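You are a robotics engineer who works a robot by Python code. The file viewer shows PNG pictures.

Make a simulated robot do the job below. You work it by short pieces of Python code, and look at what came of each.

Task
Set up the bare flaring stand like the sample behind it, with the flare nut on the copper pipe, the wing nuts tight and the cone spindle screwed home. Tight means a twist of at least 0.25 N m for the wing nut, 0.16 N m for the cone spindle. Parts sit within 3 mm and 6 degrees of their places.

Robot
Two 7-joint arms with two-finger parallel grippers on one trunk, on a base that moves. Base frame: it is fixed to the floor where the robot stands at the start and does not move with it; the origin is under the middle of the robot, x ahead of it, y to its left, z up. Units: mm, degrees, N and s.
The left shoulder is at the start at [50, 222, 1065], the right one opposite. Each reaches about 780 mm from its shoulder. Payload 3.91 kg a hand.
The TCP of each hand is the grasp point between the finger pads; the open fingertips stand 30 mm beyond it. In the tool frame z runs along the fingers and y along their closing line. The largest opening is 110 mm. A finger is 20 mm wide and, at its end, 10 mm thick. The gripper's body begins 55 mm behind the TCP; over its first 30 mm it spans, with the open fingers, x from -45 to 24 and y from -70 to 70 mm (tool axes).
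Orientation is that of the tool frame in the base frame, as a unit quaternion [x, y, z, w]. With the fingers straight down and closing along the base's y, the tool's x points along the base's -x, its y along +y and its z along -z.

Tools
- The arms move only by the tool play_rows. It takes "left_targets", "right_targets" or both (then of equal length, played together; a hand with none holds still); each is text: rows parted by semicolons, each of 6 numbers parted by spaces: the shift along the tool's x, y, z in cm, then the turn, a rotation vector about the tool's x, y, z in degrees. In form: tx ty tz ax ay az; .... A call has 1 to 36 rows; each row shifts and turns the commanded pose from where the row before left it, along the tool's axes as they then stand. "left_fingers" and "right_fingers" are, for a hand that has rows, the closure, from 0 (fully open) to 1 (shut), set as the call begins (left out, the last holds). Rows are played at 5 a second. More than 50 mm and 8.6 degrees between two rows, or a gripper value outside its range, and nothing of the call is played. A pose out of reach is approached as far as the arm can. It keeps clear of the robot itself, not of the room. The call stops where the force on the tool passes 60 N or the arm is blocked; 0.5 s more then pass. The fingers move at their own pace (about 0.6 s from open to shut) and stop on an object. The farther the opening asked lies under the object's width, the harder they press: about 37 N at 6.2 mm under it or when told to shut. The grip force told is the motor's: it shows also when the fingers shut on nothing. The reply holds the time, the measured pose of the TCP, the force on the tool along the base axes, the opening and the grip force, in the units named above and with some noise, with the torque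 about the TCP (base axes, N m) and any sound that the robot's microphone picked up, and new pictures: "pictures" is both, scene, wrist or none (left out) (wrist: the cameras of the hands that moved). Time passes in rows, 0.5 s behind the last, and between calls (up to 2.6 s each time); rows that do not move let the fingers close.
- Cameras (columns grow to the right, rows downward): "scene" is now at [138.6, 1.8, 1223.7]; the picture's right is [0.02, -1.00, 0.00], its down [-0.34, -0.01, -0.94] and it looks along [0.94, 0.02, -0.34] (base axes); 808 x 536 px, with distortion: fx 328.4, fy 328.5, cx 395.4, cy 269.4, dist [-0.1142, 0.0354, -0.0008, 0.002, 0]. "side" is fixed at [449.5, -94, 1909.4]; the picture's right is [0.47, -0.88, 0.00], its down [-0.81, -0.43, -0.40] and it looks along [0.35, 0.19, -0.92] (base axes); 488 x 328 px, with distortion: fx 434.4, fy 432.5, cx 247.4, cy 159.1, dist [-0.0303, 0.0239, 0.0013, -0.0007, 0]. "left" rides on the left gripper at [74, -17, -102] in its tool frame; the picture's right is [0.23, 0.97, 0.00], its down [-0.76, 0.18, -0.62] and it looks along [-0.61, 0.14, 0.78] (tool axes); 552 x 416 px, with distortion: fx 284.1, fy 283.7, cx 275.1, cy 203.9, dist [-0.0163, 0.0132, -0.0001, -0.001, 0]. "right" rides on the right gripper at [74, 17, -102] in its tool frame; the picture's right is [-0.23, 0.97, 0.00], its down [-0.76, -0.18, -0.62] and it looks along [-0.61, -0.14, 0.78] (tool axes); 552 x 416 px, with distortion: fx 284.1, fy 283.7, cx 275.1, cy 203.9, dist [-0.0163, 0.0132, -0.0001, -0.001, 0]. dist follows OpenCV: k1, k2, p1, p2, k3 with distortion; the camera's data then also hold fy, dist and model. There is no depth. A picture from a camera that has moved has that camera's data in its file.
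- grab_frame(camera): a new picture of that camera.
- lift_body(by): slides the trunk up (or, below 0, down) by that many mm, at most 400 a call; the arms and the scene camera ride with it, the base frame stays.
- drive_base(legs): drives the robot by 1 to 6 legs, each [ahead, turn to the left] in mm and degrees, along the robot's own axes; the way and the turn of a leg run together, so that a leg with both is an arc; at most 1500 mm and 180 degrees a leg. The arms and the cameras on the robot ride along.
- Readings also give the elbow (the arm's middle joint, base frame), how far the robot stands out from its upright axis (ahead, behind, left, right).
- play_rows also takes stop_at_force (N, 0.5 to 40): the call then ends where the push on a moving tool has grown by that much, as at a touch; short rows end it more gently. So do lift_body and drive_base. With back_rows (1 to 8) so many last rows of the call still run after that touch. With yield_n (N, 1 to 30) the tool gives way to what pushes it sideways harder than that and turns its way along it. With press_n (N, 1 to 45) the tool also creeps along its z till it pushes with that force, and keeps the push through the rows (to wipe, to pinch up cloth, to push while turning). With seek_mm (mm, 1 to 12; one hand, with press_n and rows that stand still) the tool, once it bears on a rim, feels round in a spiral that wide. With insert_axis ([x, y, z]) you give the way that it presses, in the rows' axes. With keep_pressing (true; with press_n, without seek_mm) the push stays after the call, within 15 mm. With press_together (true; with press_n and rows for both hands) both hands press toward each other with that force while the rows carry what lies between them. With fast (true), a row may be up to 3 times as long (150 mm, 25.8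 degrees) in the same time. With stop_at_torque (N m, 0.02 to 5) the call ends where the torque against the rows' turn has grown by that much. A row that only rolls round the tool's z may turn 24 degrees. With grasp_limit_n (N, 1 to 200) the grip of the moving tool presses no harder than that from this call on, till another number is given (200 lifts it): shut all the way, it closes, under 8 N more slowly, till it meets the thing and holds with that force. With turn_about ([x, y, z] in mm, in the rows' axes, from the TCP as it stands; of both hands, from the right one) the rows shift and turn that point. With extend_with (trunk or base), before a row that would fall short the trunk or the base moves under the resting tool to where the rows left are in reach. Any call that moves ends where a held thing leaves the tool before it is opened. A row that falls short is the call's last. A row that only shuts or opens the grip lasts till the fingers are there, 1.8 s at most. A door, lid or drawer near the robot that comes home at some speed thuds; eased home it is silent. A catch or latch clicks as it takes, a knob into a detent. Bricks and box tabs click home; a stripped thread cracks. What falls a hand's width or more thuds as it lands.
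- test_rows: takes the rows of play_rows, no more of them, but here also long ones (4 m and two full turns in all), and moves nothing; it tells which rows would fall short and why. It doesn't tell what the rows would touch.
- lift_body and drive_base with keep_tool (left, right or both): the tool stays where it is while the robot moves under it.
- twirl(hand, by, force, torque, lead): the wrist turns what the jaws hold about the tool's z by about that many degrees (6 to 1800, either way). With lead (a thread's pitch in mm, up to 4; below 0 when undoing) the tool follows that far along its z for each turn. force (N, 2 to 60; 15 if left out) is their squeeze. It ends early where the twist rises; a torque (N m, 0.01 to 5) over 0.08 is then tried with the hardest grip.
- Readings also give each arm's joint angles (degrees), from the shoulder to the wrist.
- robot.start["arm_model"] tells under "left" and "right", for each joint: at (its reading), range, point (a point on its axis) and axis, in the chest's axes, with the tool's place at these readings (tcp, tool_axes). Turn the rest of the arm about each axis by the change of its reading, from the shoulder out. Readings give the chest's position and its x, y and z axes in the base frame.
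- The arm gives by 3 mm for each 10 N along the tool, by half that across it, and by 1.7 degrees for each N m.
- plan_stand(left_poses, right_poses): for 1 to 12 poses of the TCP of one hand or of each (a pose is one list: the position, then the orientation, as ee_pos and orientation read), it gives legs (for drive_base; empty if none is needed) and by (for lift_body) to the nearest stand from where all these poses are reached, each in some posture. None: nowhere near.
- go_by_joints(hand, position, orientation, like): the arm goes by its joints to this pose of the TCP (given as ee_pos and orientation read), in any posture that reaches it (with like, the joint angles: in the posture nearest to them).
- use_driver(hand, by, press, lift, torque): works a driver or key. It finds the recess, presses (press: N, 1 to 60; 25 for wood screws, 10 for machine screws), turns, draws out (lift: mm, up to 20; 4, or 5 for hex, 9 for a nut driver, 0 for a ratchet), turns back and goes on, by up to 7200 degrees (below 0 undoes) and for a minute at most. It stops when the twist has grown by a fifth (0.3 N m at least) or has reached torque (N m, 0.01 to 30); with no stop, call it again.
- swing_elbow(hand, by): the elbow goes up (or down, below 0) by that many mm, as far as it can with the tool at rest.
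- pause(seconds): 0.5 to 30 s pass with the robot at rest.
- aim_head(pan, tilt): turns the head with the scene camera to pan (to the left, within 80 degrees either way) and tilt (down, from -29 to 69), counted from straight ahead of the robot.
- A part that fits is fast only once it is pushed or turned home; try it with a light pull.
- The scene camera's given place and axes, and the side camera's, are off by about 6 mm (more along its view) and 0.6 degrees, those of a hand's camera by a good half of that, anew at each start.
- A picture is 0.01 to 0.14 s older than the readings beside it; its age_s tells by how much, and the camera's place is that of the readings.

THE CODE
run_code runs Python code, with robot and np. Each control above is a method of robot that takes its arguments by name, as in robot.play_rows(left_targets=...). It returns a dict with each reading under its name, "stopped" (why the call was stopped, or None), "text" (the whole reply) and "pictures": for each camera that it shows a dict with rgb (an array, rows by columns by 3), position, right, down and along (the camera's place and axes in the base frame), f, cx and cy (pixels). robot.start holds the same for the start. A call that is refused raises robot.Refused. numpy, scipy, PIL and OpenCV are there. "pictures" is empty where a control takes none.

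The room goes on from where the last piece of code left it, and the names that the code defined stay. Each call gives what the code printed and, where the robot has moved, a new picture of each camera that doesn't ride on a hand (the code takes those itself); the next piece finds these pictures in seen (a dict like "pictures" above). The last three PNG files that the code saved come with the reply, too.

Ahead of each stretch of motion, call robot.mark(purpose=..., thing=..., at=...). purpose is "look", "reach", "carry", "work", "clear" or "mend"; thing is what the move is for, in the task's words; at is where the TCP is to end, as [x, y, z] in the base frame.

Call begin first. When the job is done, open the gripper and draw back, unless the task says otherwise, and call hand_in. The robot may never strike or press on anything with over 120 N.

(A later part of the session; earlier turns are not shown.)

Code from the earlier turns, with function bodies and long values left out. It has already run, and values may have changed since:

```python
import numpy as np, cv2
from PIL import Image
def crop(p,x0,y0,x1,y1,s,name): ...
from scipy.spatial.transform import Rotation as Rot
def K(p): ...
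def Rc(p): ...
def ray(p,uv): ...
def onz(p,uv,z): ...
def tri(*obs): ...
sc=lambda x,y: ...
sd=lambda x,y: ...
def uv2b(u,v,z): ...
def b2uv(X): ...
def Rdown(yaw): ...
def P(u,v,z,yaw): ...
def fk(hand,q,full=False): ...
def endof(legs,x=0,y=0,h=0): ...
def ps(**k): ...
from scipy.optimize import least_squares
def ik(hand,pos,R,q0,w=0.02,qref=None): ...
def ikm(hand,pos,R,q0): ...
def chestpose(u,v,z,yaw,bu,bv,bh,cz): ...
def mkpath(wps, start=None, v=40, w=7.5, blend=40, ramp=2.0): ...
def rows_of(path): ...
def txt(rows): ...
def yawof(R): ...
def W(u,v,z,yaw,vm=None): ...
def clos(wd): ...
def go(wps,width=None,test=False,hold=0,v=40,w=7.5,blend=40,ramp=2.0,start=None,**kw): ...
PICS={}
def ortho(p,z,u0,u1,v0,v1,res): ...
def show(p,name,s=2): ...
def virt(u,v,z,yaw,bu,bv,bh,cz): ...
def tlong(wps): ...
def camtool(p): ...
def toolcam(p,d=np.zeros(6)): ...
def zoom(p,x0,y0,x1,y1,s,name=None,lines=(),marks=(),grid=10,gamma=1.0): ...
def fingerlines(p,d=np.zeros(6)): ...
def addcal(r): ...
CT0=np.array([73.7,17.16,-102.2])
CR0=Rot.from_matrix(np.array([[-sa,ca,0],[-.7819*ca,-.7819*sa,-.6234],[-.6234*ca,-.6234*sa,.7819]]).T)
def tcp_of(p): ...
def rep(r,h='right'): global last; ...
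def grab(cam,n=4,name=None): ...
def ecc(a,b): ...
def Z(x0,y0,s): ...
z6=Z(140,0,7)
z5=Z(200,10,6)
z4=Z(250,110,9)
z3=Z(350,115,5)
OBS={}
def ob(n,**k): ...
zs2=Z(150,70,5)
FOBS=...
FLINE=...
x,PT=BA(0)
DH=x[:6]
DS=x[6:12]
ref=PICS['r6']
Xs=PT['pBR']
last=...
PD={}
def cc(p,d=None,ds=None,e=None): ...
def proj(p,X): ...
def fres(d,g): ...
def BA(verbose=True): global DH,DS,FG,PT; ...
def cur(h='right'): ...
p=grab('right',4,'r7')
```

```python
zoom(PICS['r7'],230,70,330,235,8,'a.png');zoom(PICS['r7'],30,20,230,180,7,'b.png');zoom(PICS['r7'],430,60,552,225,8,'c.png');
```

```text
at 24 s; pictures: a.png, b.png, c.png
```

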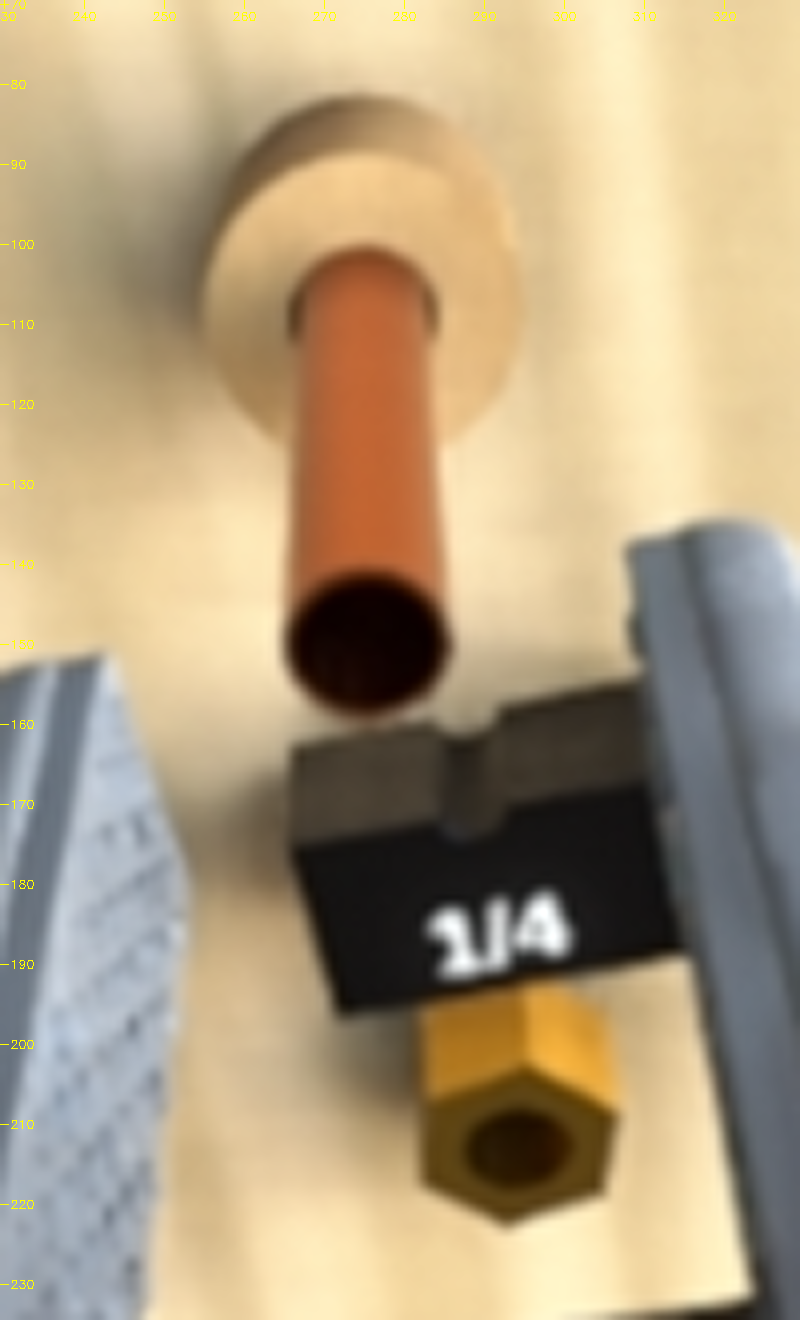

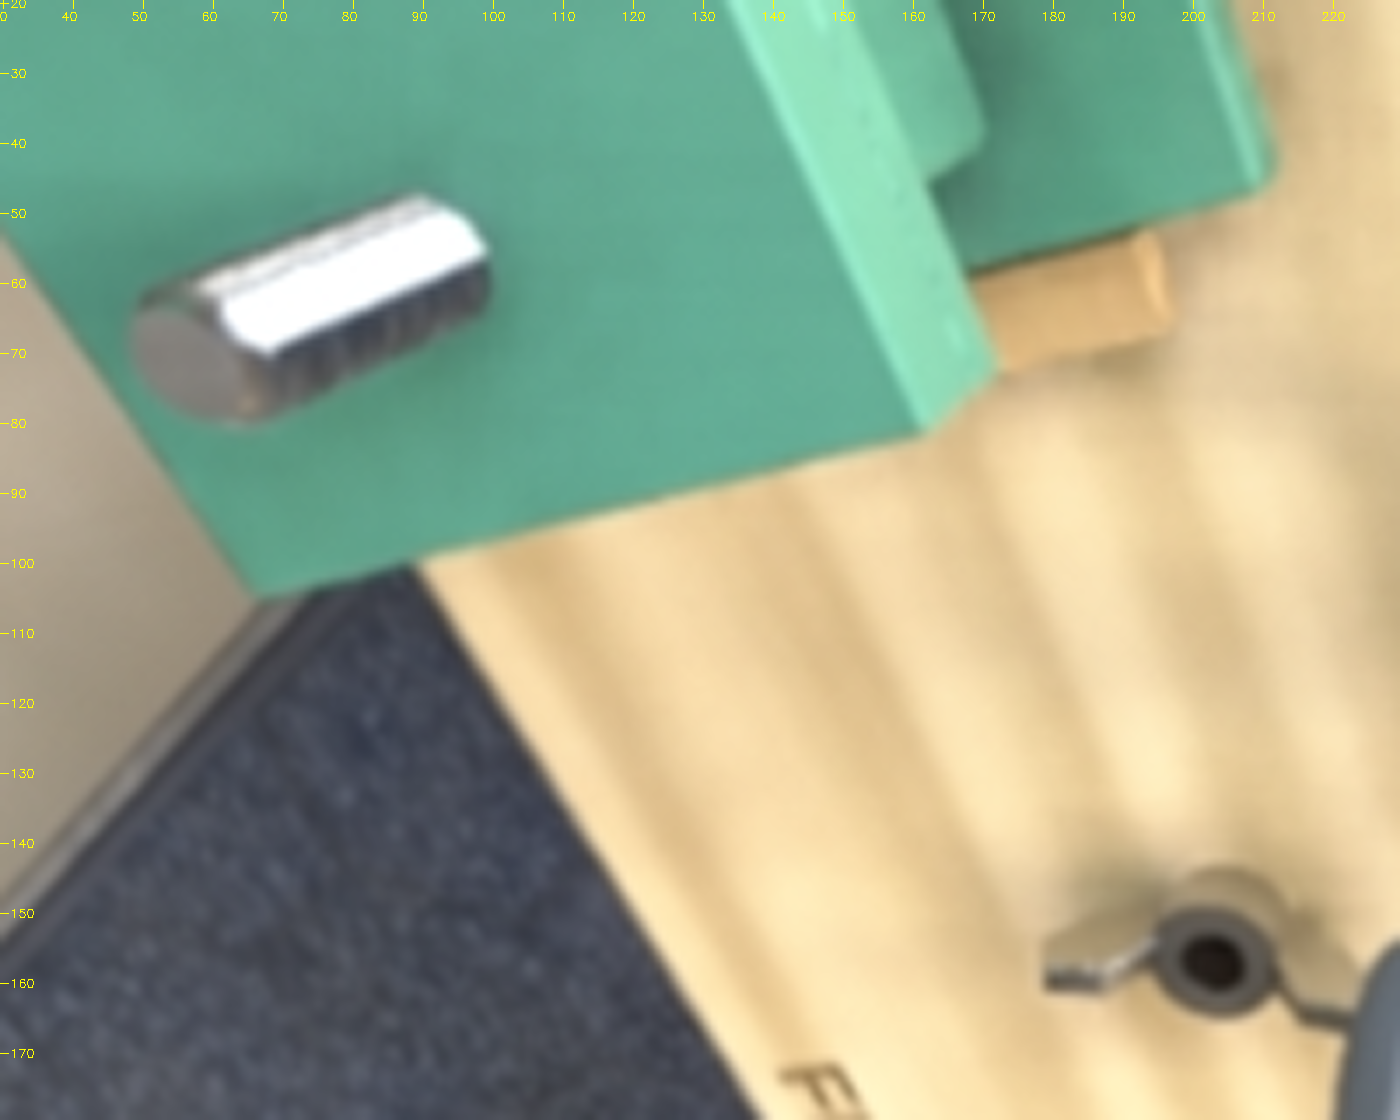

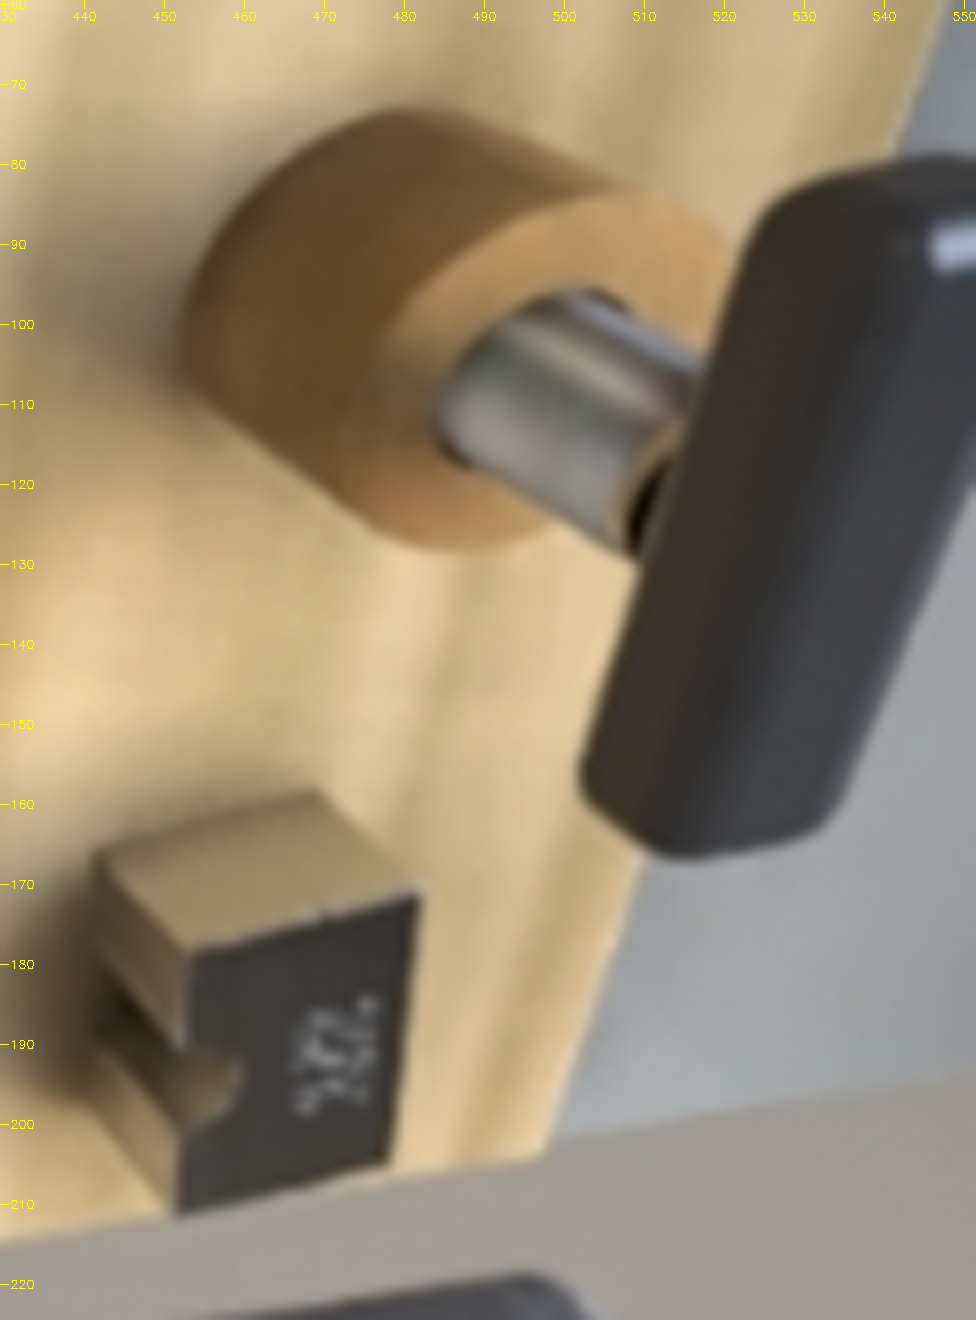

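```python
za=Z(230,70,8);zb=Z(30,20,7);zc=Z(430,60,8);z5s=Z(520,90,7);t3=Z(0,0,3)
ob('r7',pipe=za(367,643),hold=za(363,310),nut=za(519,1148),tBR=zb(924,434),tFR=zb(257,603),bBR=zb(1257,195),sR=zb(187,364),w2=zb(1213,960),dRa=zc(190,951),dRb=zc(425,888),dRc=zc(390,1166),dRd=zc(173,1219),dRa0=zc(92,850),dRb0=zc(318,786),bdBR=zc(543,1156))
ob('s5',pipe=z5s(432,663),nut=z5s(693,835),tFR=z5s(455,1026),w2=z5s(559,1099),sR=z5s(366,835))
ob('s3',nut=z3(1350,472),w2=z3(1252,662),dRa=z3(1130,218),dRb=z3(1094,177),dRc=z3(1182,171),dRd=z3(1217,210),bdBR=z3(1170,163))
ob('s2',nut=zs2(1200,293),w2=zs2(1114,446))
ob('r6',w2=t3(845,589),dRa=t3(1426,638),dRb=t3(1495,621),dRa0=t3(1396,603),dRb0=t3(1462,587))
ob('r3',w2=t3(1578,60))
BA()
c=cc('r7');P_,R_=c['T'];print('tcp',b2uv(P_),'pipe in tool',R_.inv().apply(PT['pipe']-P_))
for z in (860,865,870): print(b2uv(onz(c,OBS['hold']['r7'],z)))
def circ(C,r,n=48):
    a=np.linspace(0,2*np.pi,n+1);return np.array(C)+np.c_[r*np.cos(a),r*np.sin(a),0*a]
for uv in [(524,1065),(619,1112),(606,1193),(508,1227),(420,1185),(427,1105)]: print(b2uv(onz(c,za(*uv),PT['nut'][2])-PT['nut']))
c6=cc('r6')
for z in (875,880,885,890): print('socket',b2uv(onz(c6,z6(628,241),z)),np.linalg.norm(onz(c6,z6(566,235),z)-onz(c6,z6(691,243),z)))
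zoom(c,230,70,330,235,8,'a.png',[proj(c,circ(PT['pipe'],6.35)),proj(c,circ(PT['nut'],6.6))]);
```

```text
cost 74.93471459343382 rms 0.3043492044714824 finger [-0.2   0.45 -0.64  0.28  0.32  0.75 -0.02 -0.07  0.18  0.06  0.58 -1.5
  0.19 -0.7   0.9  -0.11 -0.25 -0.21 -1.02  0.53 -0.16  0.07]
[ 2.24 -1.38 -1.68  0.2  -0.12 -0.04  3.63  3.12 11.41  0.17 -0.27  0.5
  1.06 -0.16  0.07] [0.36 0.24 0.71 0.08 0.11 0.09 1.33 1.71 1.51 0.16 0.13 0.14 0.16 0.1
 0.49]
pFR [ 736.53 -123.73  937.62] [0.49 0.62 1.01]
pBR [ 781.2  -123.57  937.8 ] [0.48 0.61 1.05]
tBR [ 785.97 -187.8   936.19] [0.49 0.64 1.  ]
pFL [737.3  -71.9  937.66] [0.48 0.57 1.  ]
bBR [ 797.36 -187.46  861.98] [0.56 0.74 1.3 ]
sR [ 758.61 -169.58  964.72] [0.47 0.6  0.9 ]
eFR [ 731.16 -123.86  937.17] [0.54 0.81 1.47]
pBL [781.15 -71.58 938.2 ] [0.53 0.62 1.12]
tFR [ 731.13 -187.55  937.3 ] [0.52 0.66 0.94]
tFL [731.31  -7.84 937.9 ] [0.51 0.57 1.09]
tBL [786.81  -7.83 937.69] [0.51 0.57 1.2 ]
sL [758.68 -25.36 966.03] [0.47 0.56 1.06]
pipe [ 833.72 -238.13  936.88] [0.61 0.76 1.09]
nut [ 829.18 -345.05  870.92] [0.85 1.15 1.38]
w2 [ 759.99 -269.05  861.91] [0.63 0.85 1.14]
dRa [ 976.74 -333.86  874.03] [2.59 1.83 2.79]
dRb [ 997.12 -326.28  879.13] [3.03 1.82 2.99]
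dRc [1008.62 -376.47  870.02] [3.95 2.66 3.68]
dRd [ 985.87 -383.08  866.3 ] [3.17 2.48 3.23]
dRa0 [ 973.  -329.5  857.4] [3.47 2.52 4.24]
dRb0 [ 996.24 -325.25  858.89] [3.91 2.39 4.32]
bdBR [1045.99 -402.96  846.19] [5.34 3.26 4.63]
r3 [ 0.19  0.18  0.09  0.01 -0.01  0.01]
r4 [-0.47 -0.94  0.28 -0.02  0.02 -0.01]
r5 [ 0.03  0.94  0.76  0.02 -0.02  0.09]
r6 [ 0.43 -0.36 -0.59 -0.01 -0.01  0.02]
r7 [-0.07  0.19 -0.54 -0.05 -0.   -0.12]
s0 [ 0.31 -0.24  0.4   0.   -0.05 -0.02]
s2 [-0.68 -0.   -0.32 -0.04  0.03  0.04]
s3 [ 0.2   0.03 -0.03  0.05  0.02 -0.02]
s5 [-0.05  0.2  -0.04  0.02  0.02 -0.  ]
tcp [ 836.15 -236.26  983.55] pipe in tool [-1.9  -2.57 46.66]
[ 832.73 -241.03  860.  ]
[ 833.14 -239.25  865.  ]
[ 833.55 -237.48  870.  ]
[ 2.9  13.03  0.  ]
[13.03  3.11  0.  ]
[ 9.36 -9.81  0.  ]
[ -3.89 -12.81   0.  ]
[-13.47  -3.23   0.  ]
[-9.9   9.46  0.  ]
socket [756.87 -98.61 875.  ] 13.599973309761696
socket [757.72 -98.11 880.  ] 13.328168523767387
socket [758.58 -97.61 885.  ] 13.056363737772848
socket [759.43 -97.11 890.  ] 12.784558951778427
at 24 s; pictures: a.png
```

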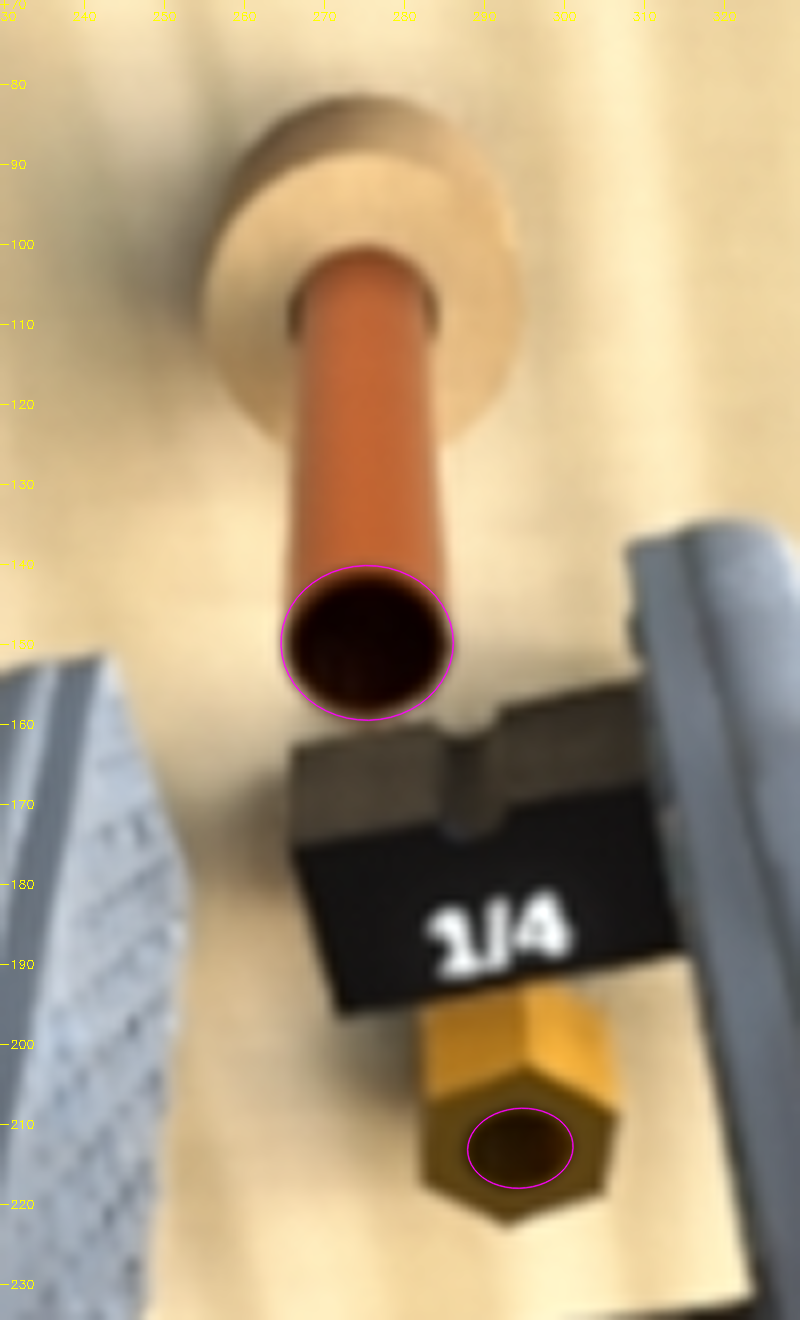

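```python
def onv(p,uv,u,v):
    o,d=ray(p,uv);X=uv2b(u,v,0);t=((X-o)[:2]@d[:2])/(d[:2]@d[:2]);return b2uv(o+t*d)
print(onv(cc('r6'),z6(440,662),736.5,-123.7),onv(cc('r5'),z5(371,1058),736.5,-123.7),onv(cc('r4'),z4(343,1020),736.5,-123.7))
def grip(wd=0,n=1,**kw):
    return rep(robot.play_rows(right_targets=txt([np.zeros(6)]*n),right_fingers=clos(wd),**kw))
robot.mark(purpose="reach",thing="copper pipe",at=list(uv2b(833.7,-238.1,949)))
r=go([W(833.7,-238.1,968,-90,20),W(833.7,-238.1,949,-90,15)],start=cc('r7')['T'])
grab('right',3,'r8')
r=grip()
p=grab('right',4,'r9')
Image.fromarray(np.hstack([zoom(PICS[n],220,80,340,250,6) for n in ['r8','r9']])).save('a.png')
```

```text
[ 736.15 -123.26  927.03] [ 735.7  -123.44  926.23] [ 737.09 -123.79  927.27]
t 24.7 uvz [ 832.88 -238.34  950.33] read-cam [ 0.36 -1.   -0.33] yaw -90.11 zax [ 0.24 -0.2 ] F [ 0.13  0.38 -0.1 ] T [-0.03 -0.01  0.  ] w 32.7 gf 0.2 q [114.3, 110.8, -114.3, 110.9, -98.6, 91.4, -62.1] chest [313.9, 229.5, 1178.5] stopped None
   > right joints allow a turn about the tool's z of: [230.0, -110.0]
t 25.3 uvz [ 832.79 -238.2   950.53] read-cam [ 0.39 -1.01 -0.33] yaw -90.11 zax [ 0.25 -0.2 ] F [ 0.58  0.44 -0.2 ] T [-0.02  0.04  0.  ] w 11.3 gf 36.8 q [114.3, 110.8, -114.3, 110.9, -98.6, 91.4, -62.1] chest [313.8, 229.6, 1178.5] stopped None
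   > right_mean force: [-0.16, 0.21, 0.1]
   > right joints allow a turn about the tool's z of: [230.0, -110.0]
at 25 s; pictures: scene, side, a.png
```

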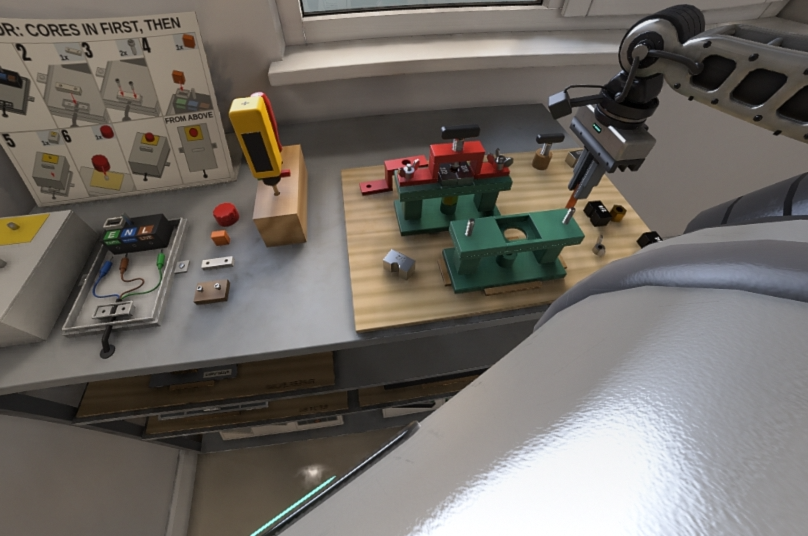

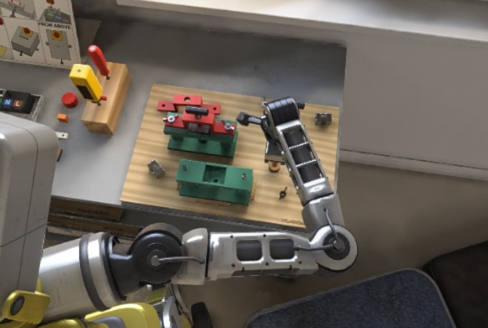

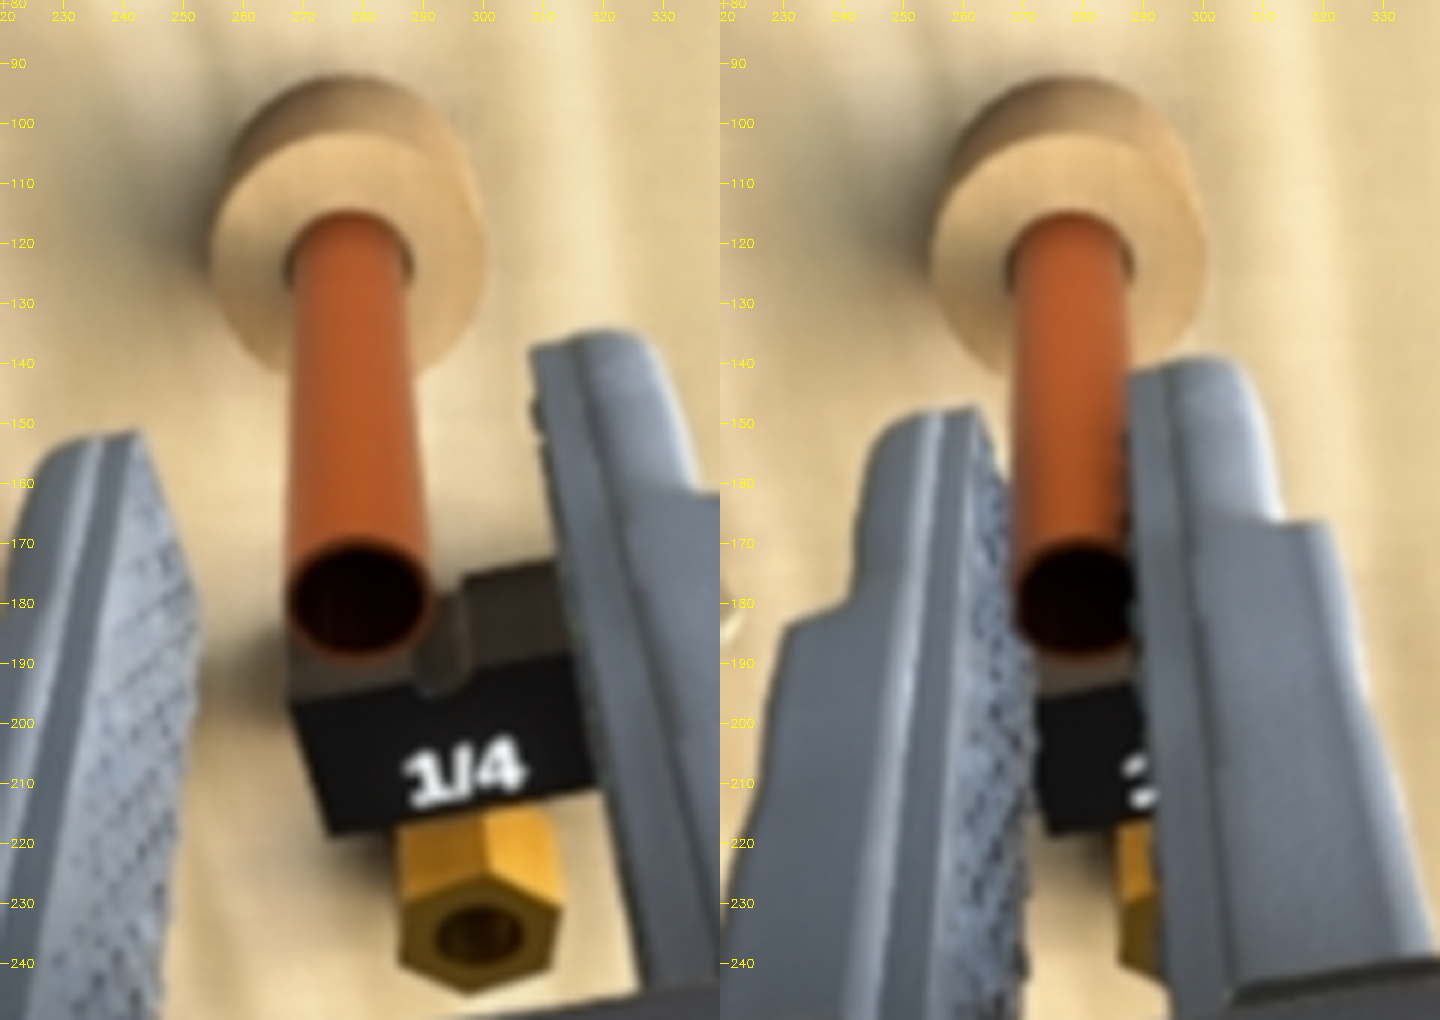

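```python
z8=Z(220,80,6)
ob('r8',pipe=z8(358,598),hold=z8(349,265),nut=z8(479,934))
robot.mark(purpose="carry",thing="copper pipe",at=list(uv2b(758.8,-97.6,963)))
p0=b2uv(cur()[0])
r=go([W(p0[0],p0[1],985,-90,20),W(p0[0],p0[1],1068,-90),W(758.8,-97.6,1068,-90),W(758.8,-97.6,1030,-90,20)],blend=30)
p=grab('right',4,'r10');zoom(p,150,0,380,250,6,'a.png');grab('scene',3,'s6');zoom(PICS['s6'],430,130,600,300,7,'b.png');
```

```text
t 28.0 uvz [ 758.88  -99.04 1030.87] read-cam [ 0.07 -0.28 -0.07] yaw -90.24 zax [-0.14  0.29] F [ 0.74  0.59 -0.2 ] T [0.   0.   0.04] w 11.2 gf 37.2 q [97.6, 99.8, -86.0, 136.8, -82.3, 98.5, -26.4] chest [313.8, 228.8, 1177.2] stopped None
   > right joints allow a turn about the tool's z of: [190.0, -140.0]
at 28 s; pictures: scene, side, a.png, b.png
```

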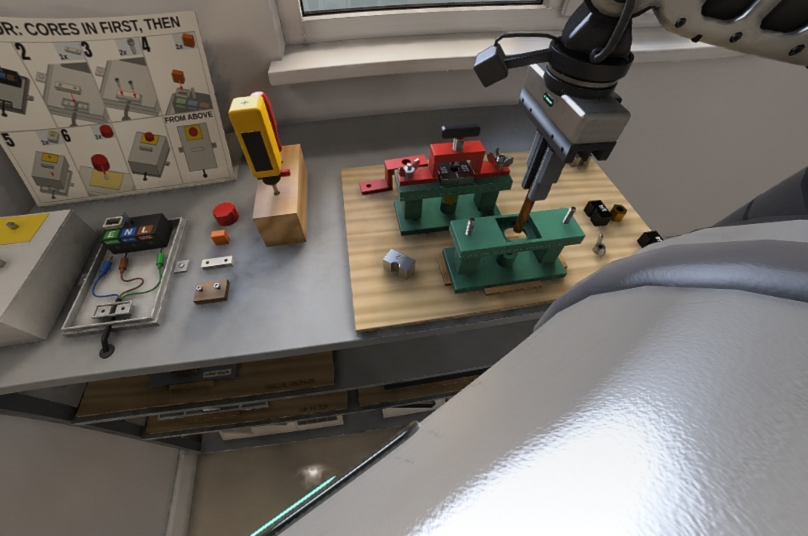

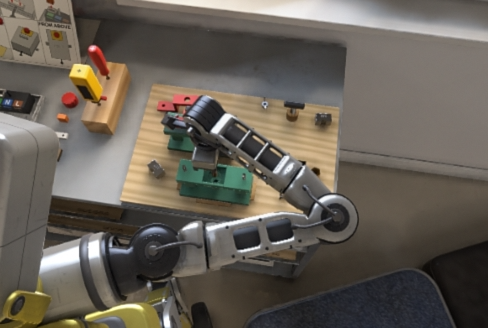

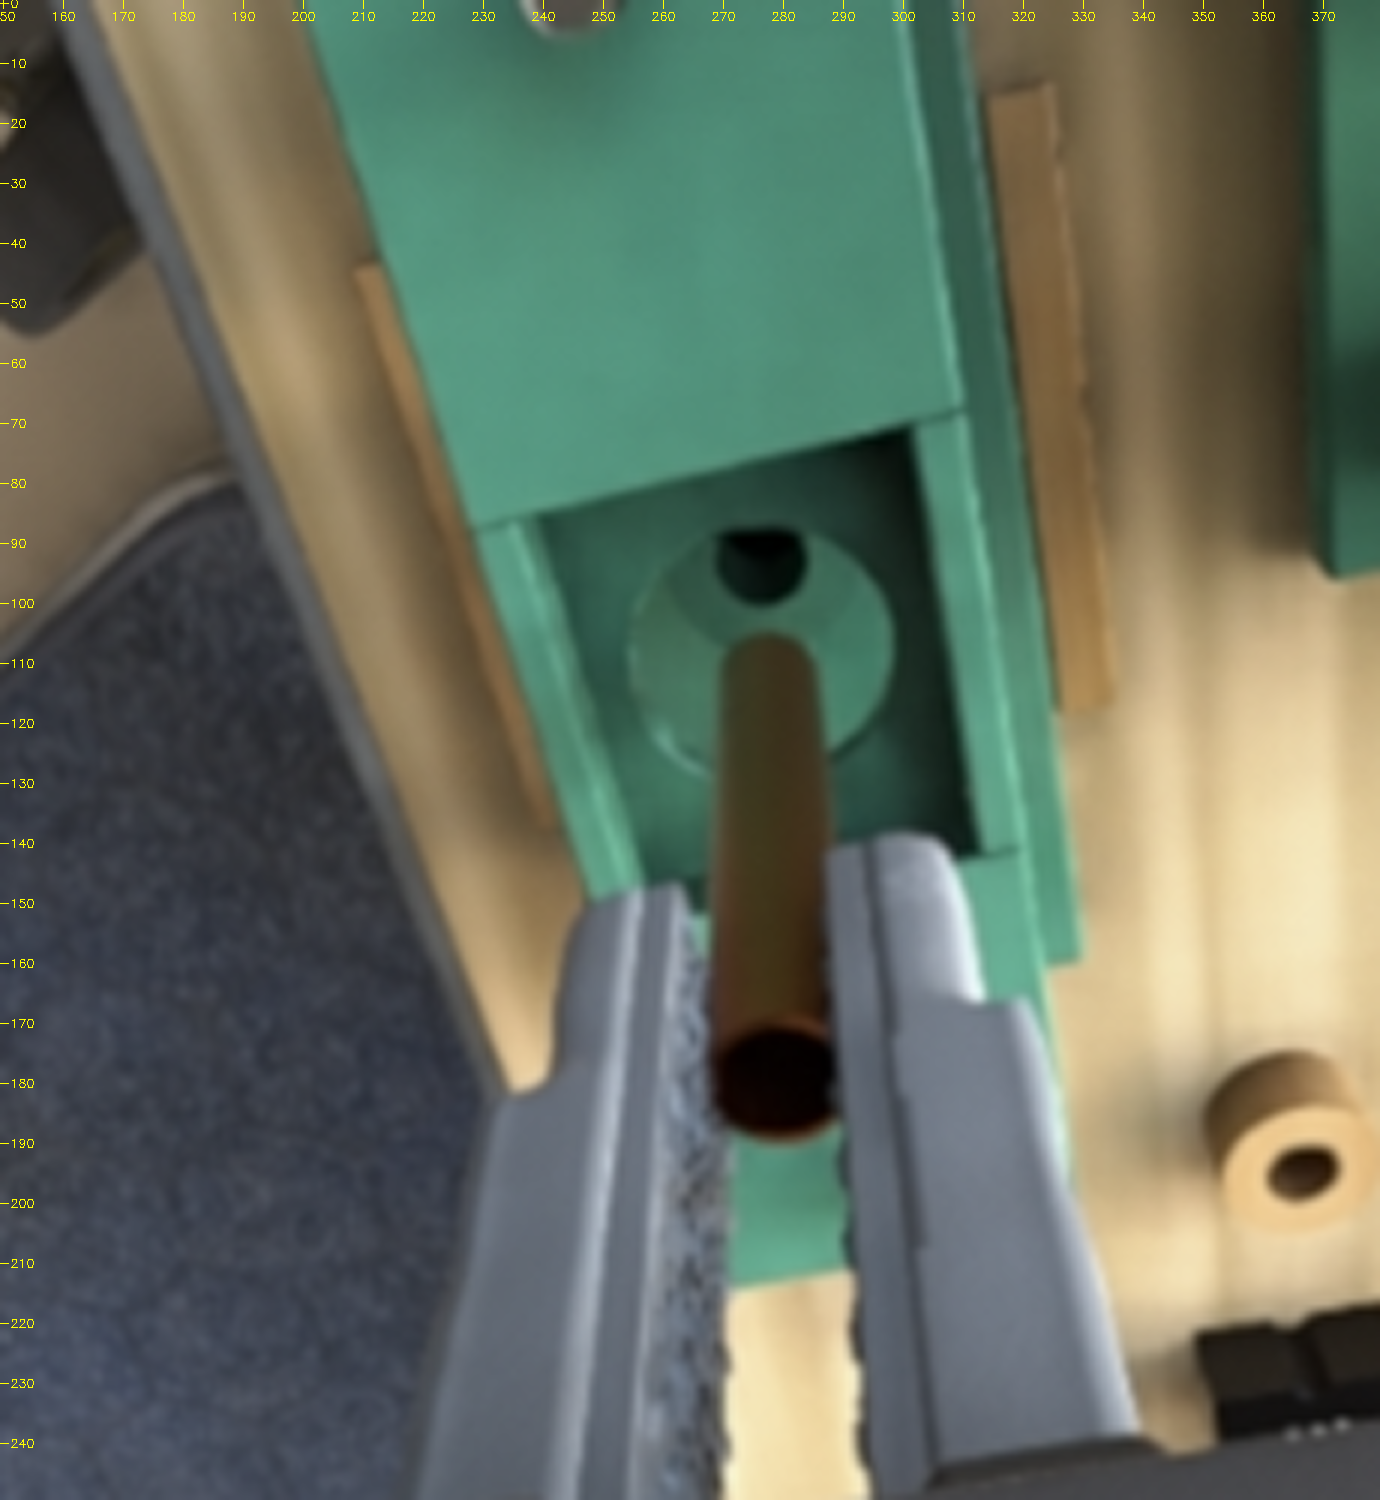

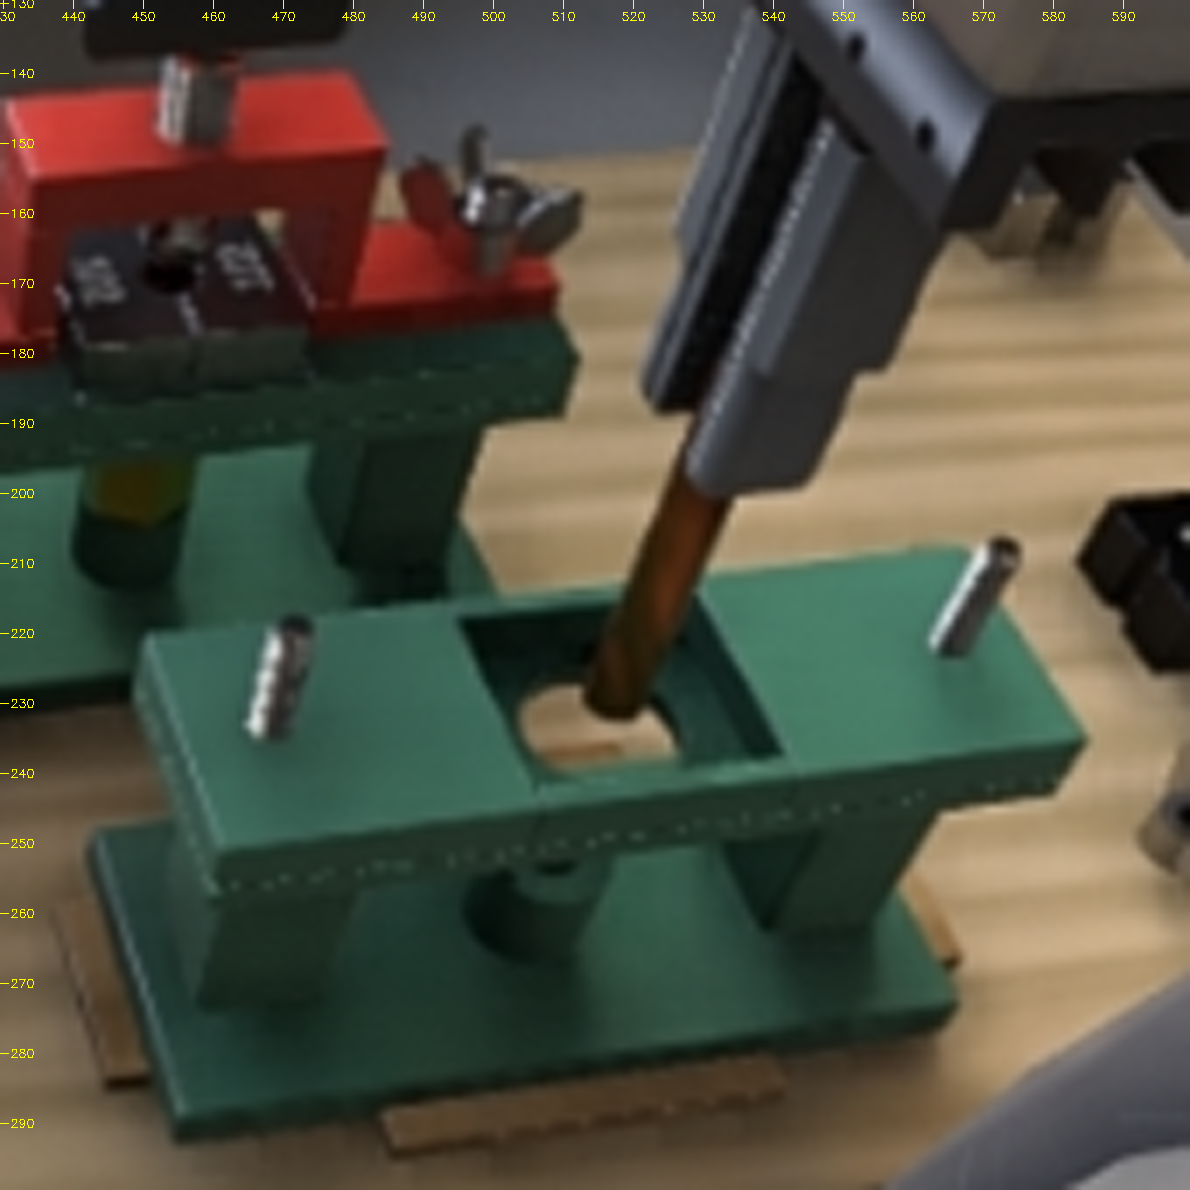

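```python
za=Z(150,0,6);zb=Z(430,130,7)
ob('r10',pFL=za(511,519),pBL=za(914,424),pBR=za(985,856),bBR=za(1085,961),sock=za(762,562),hold=za(1303,1173))
ob('r6',sock=z6(628,241));ob('s2',sock=zs2(699,535));ob('s0',sock=sc(546,406))
ob('s6',pFR=zb(785,757),pBR=zb(695,591),pFL=zb(538,785),pBL=zb(457,617),tFR=zb(1088,738),tFL=zb(217,852),tBL=zb(143,633),sL=zb(294,629),sR=zb(1003,548))
BA(False)
for a in ['sock','pFL','pFR','pBL','pBR','sL','sR','pipe','hold','nut']: print(a,b2uv(PT[a]))
c=cc('r10');P_,R_=c['T'];print('tcp',b2uv(P_),PD['r10'],b2uv(R_.apply([0,0,1]))*57.3)
c8=cc('r8');print('pipe top in tool',c8['T'][1].inv().apply(PT['pipe']-c8['T'][0]),c8['T'][1].inv().apply(PT['hold']-c8['T'][0]))
from scipy.ndimage import map_coordinates,gaussian_filter
def edgefind(p,uv,nrm,rng=2.5,ch=None):
    if 'fl' not in p: p['fl']=gaussian_filter(p['rgb'].astype(float),(.5,.5,0))
    t=np.arange(-rng,rng+.01,.1);Q=uv[:,None,:]+t[None,:,None]*nrm[:,None,:]
    V=np.stack([map_coordinates(p['fl'][...,k],[Q[...,1],Q[...,0]],order=3,mode='nearest') for k in range(3)],-1)
    G=np.linalg.norm(np.gradient(V,axis=1),axis=-1);i=G.argmax(1);ok=(i>0)&(i<len(t)-1)
    return uv+t[i][:,None]*nrm,ok,G.max(1)*10
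def fitcurves(model,x0,prior=None,it=3,rng=2.5,sig=.3):
    # model(x)-> list of (cam, 3D polyline samples)
    x=np.array(x0,float)
    for k in range(it):
        D=[]
        for c_,X in model(x):
            uv=proj(c_,X);tg=np.gradient(uv,axis=0);tg/=np.linalg.norm(tg,axis=1)[:,None];n_=np.c_[tg[:,1],-tg[:,0]]
            e,ok,g=edgefind(c_,uv,n_,rng if k==0 else min(rng,1.5));D.append((e,n_,ok&(g>3)))
        def f(y):
            r_=[(((proj(c_,X)-e)*n_).sum(1)*ok)/sig for (c_,X),(e,n_,ok) in zip(model(y),D)]
            if prior is not None: r_.append((y-x0)/np.array(prior))
            return np.concatenate(r_)
        s=least_squares(f,x,loss='soft_l1');x=s.x
    fitcurves.info=(round(float(np.sqrt(np.mean(s.fun**2))*sig),2),[round(float(d[2].mean()),2) for d in D])
    return x
def arc(u,v,z,r,a0=0,a1=360,n=24):
    a=np.radians(np.linspace(a0,a1,n));return np.array([uv2b(u+r*np.cos(t),v+r*np.sin(t),z) for t in a])
c6=cc('r6');s6=cc('s6')
m1=lambda x:[(c,arc(*x,170,370)),(c6,arc(*x))]
xs=fitcurves(m1,np.r_[b2uv(PT['sock']),6.6]);print('socket',xs,fitcurves.info)
m2=lambda x:[(c,arc(*x,6.35,0,160)),(s6,arc(*x,6.35,70,230,12))]
xt=fitcurves(m2,[758.8,-98.5,932]);print('tip',xt,fitcurves.info,R_.inv().apply(uv2b(*xt)-P_))
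zoom(c,240,70,320,150,12,'a.png',[proj(c,m1(xs)[0][1]),proj(c,m2(xt)[0][1])],gamma=.7);zoom(s6,490,205,545,260,14,'b.png',[proj(s6,m2(xt)[1][1]),proj(s6,arc(*xs))],gamma=.7);
```

```text
cost 89.36619859845084 rms 0.29963781544622126 finger [-0.22  0.47 -0.65  0.28  0.33  0.73 -0.02 -0.04  0.2   0.08  0.6  -1.54
  0.22 -0.74  0.85 -0.17 -0.21 -0.18 -1.01  0.54 -0.16  0.07]
[ 2.28 -1.31 -1.65  0.22 -0.14 -0.01  3.44  3.51 11.13  0.2  -0.24  0.49
  1.07 -0.16  0.07] [0.35 0.23 0.71 0.08 0.11 0.08 1.21 1.63 1.37 0.16 0.12 0.13 0.16 0.1
 0.49]
sock [758.38 -97.67 886.75]
pFL [736.67 -71.93 937.96]
pFR [ 736.07 -123.87  937.81]
pBL [781.06 -71.95 938.22]
pBR [ 780.88 -123.77  938.06]
sL [758.36 -25.49 966.12]
sR [ 758.2  -169.73  965.1 ]
pipe [ 833.17 -238.23  937.36]
hold [ 832.95 -237.9   870.57]
nut [ 828.63 -345.16  871.51]
tcp [ 759.91  -99.15 1029.71] [ 1.01  0.23 -1.16  0.01 -0.    0.01] [ -0.14   0.3  -57.3 ]
pipe top in tool [-0.37 -0.13 12.71] [ 0.18 -0.63 79.49]
socket [758.28 -97.58 886.57   6.44] (0.12, [1.0, 1.0])
tip [759.19 -98.14 933.58] (0.23, [1.0, 1.0]) [ 0.5  -0.5  96.14]
at 28 s; pictures: a.png, b.png
```

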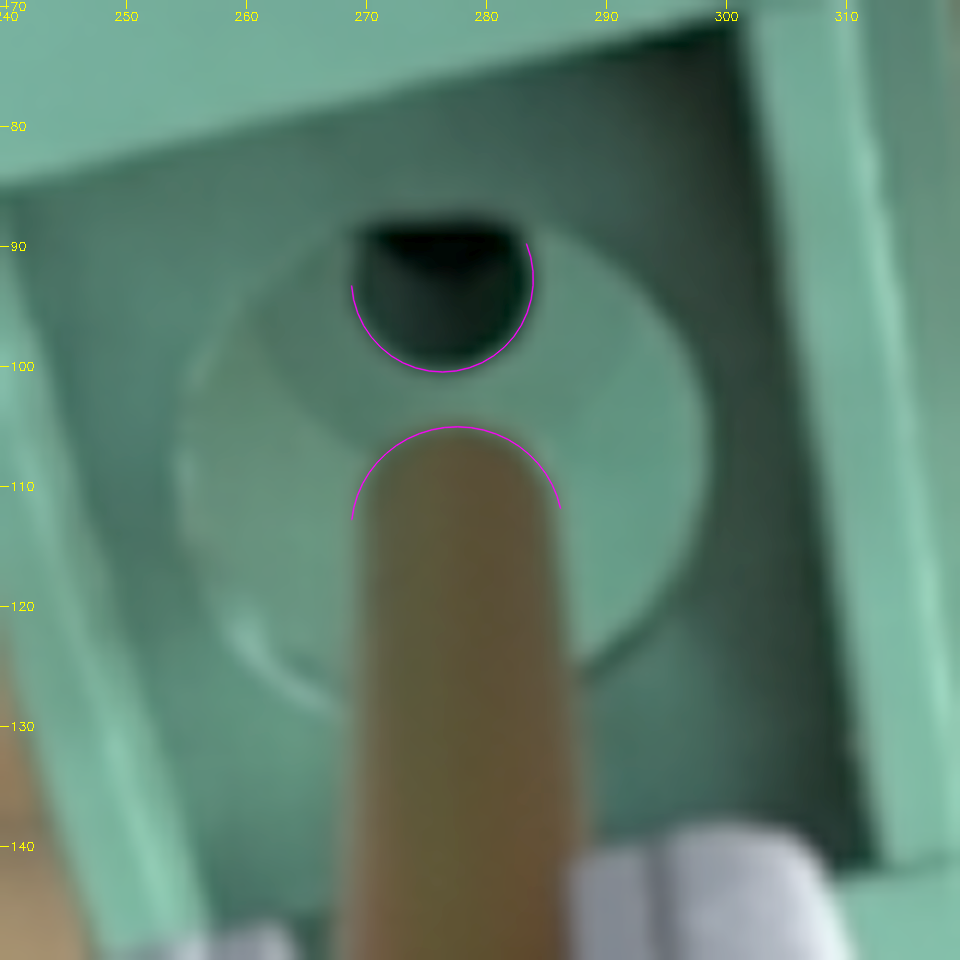

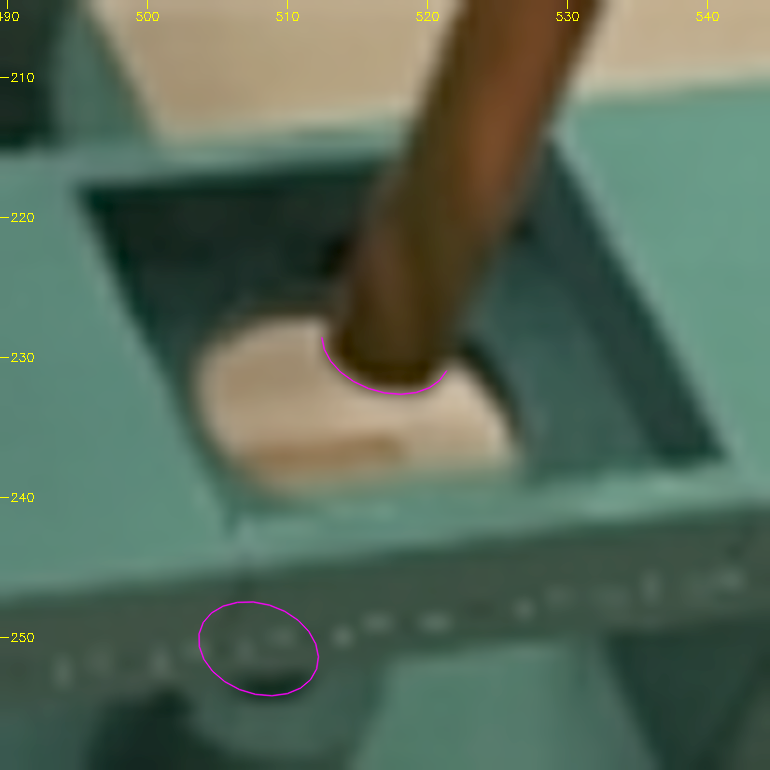

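```python
tipT=R_.inv().apply(uv2b(*xt)-P_)
def WP(pt,u,v,z,yaw,vm=None,R=None):
    R=Rdown(19.2+yaw) if R is None else R
    return (uv2b(u,v,z)-R.apply(pt),R)+((vm,) if vm else ())
r=go([WP(tipT,758.3,-97.6,915,-90,10),WP(tipT,758.3,-97.6,893,-90,8),WP(tipT,758.3,-97.6,861,-90,3.5)],start=c['T'],stop_at_force=5,ramp=1)
p=grab('right',4,'r11');zoom(p,180,50,380,250,6,'a.png');grab('scene',3,'s7');zoom(PICS['s7'],430,130,600,300,7,'b.png',gamma=.8);
```

```text
t 32.2 uvz [758.54 -97.77 961.51] read-cam [-0.02 -0.65  0.09] yaw -89.69 zax [0.1  0.09] F [-0.12  0.57  0.9 ] T [-0.04 -0.03  0.02] w 11.2 gf 36.3 q [88.1, 100.3, -94.6, 137.7, -94.5, 85.3, -26.9] chest [313.7, 228.8, 1177.1] stopped stopped in row 15 (right hand): the force on the tool changed by as much as was asked; the commanded pose now lies on the row's line, as far along as the tool got
   > right joints allow a turn about the tool's z of: [190.0, -140.0]
   > stopped in row 15 (right hand): the force on the tool changed by as much as was asked; the commanded pose now lies on the row's line, as far along as the tool got
at 32 s; pictures: scene, side, a.png, b.png
```

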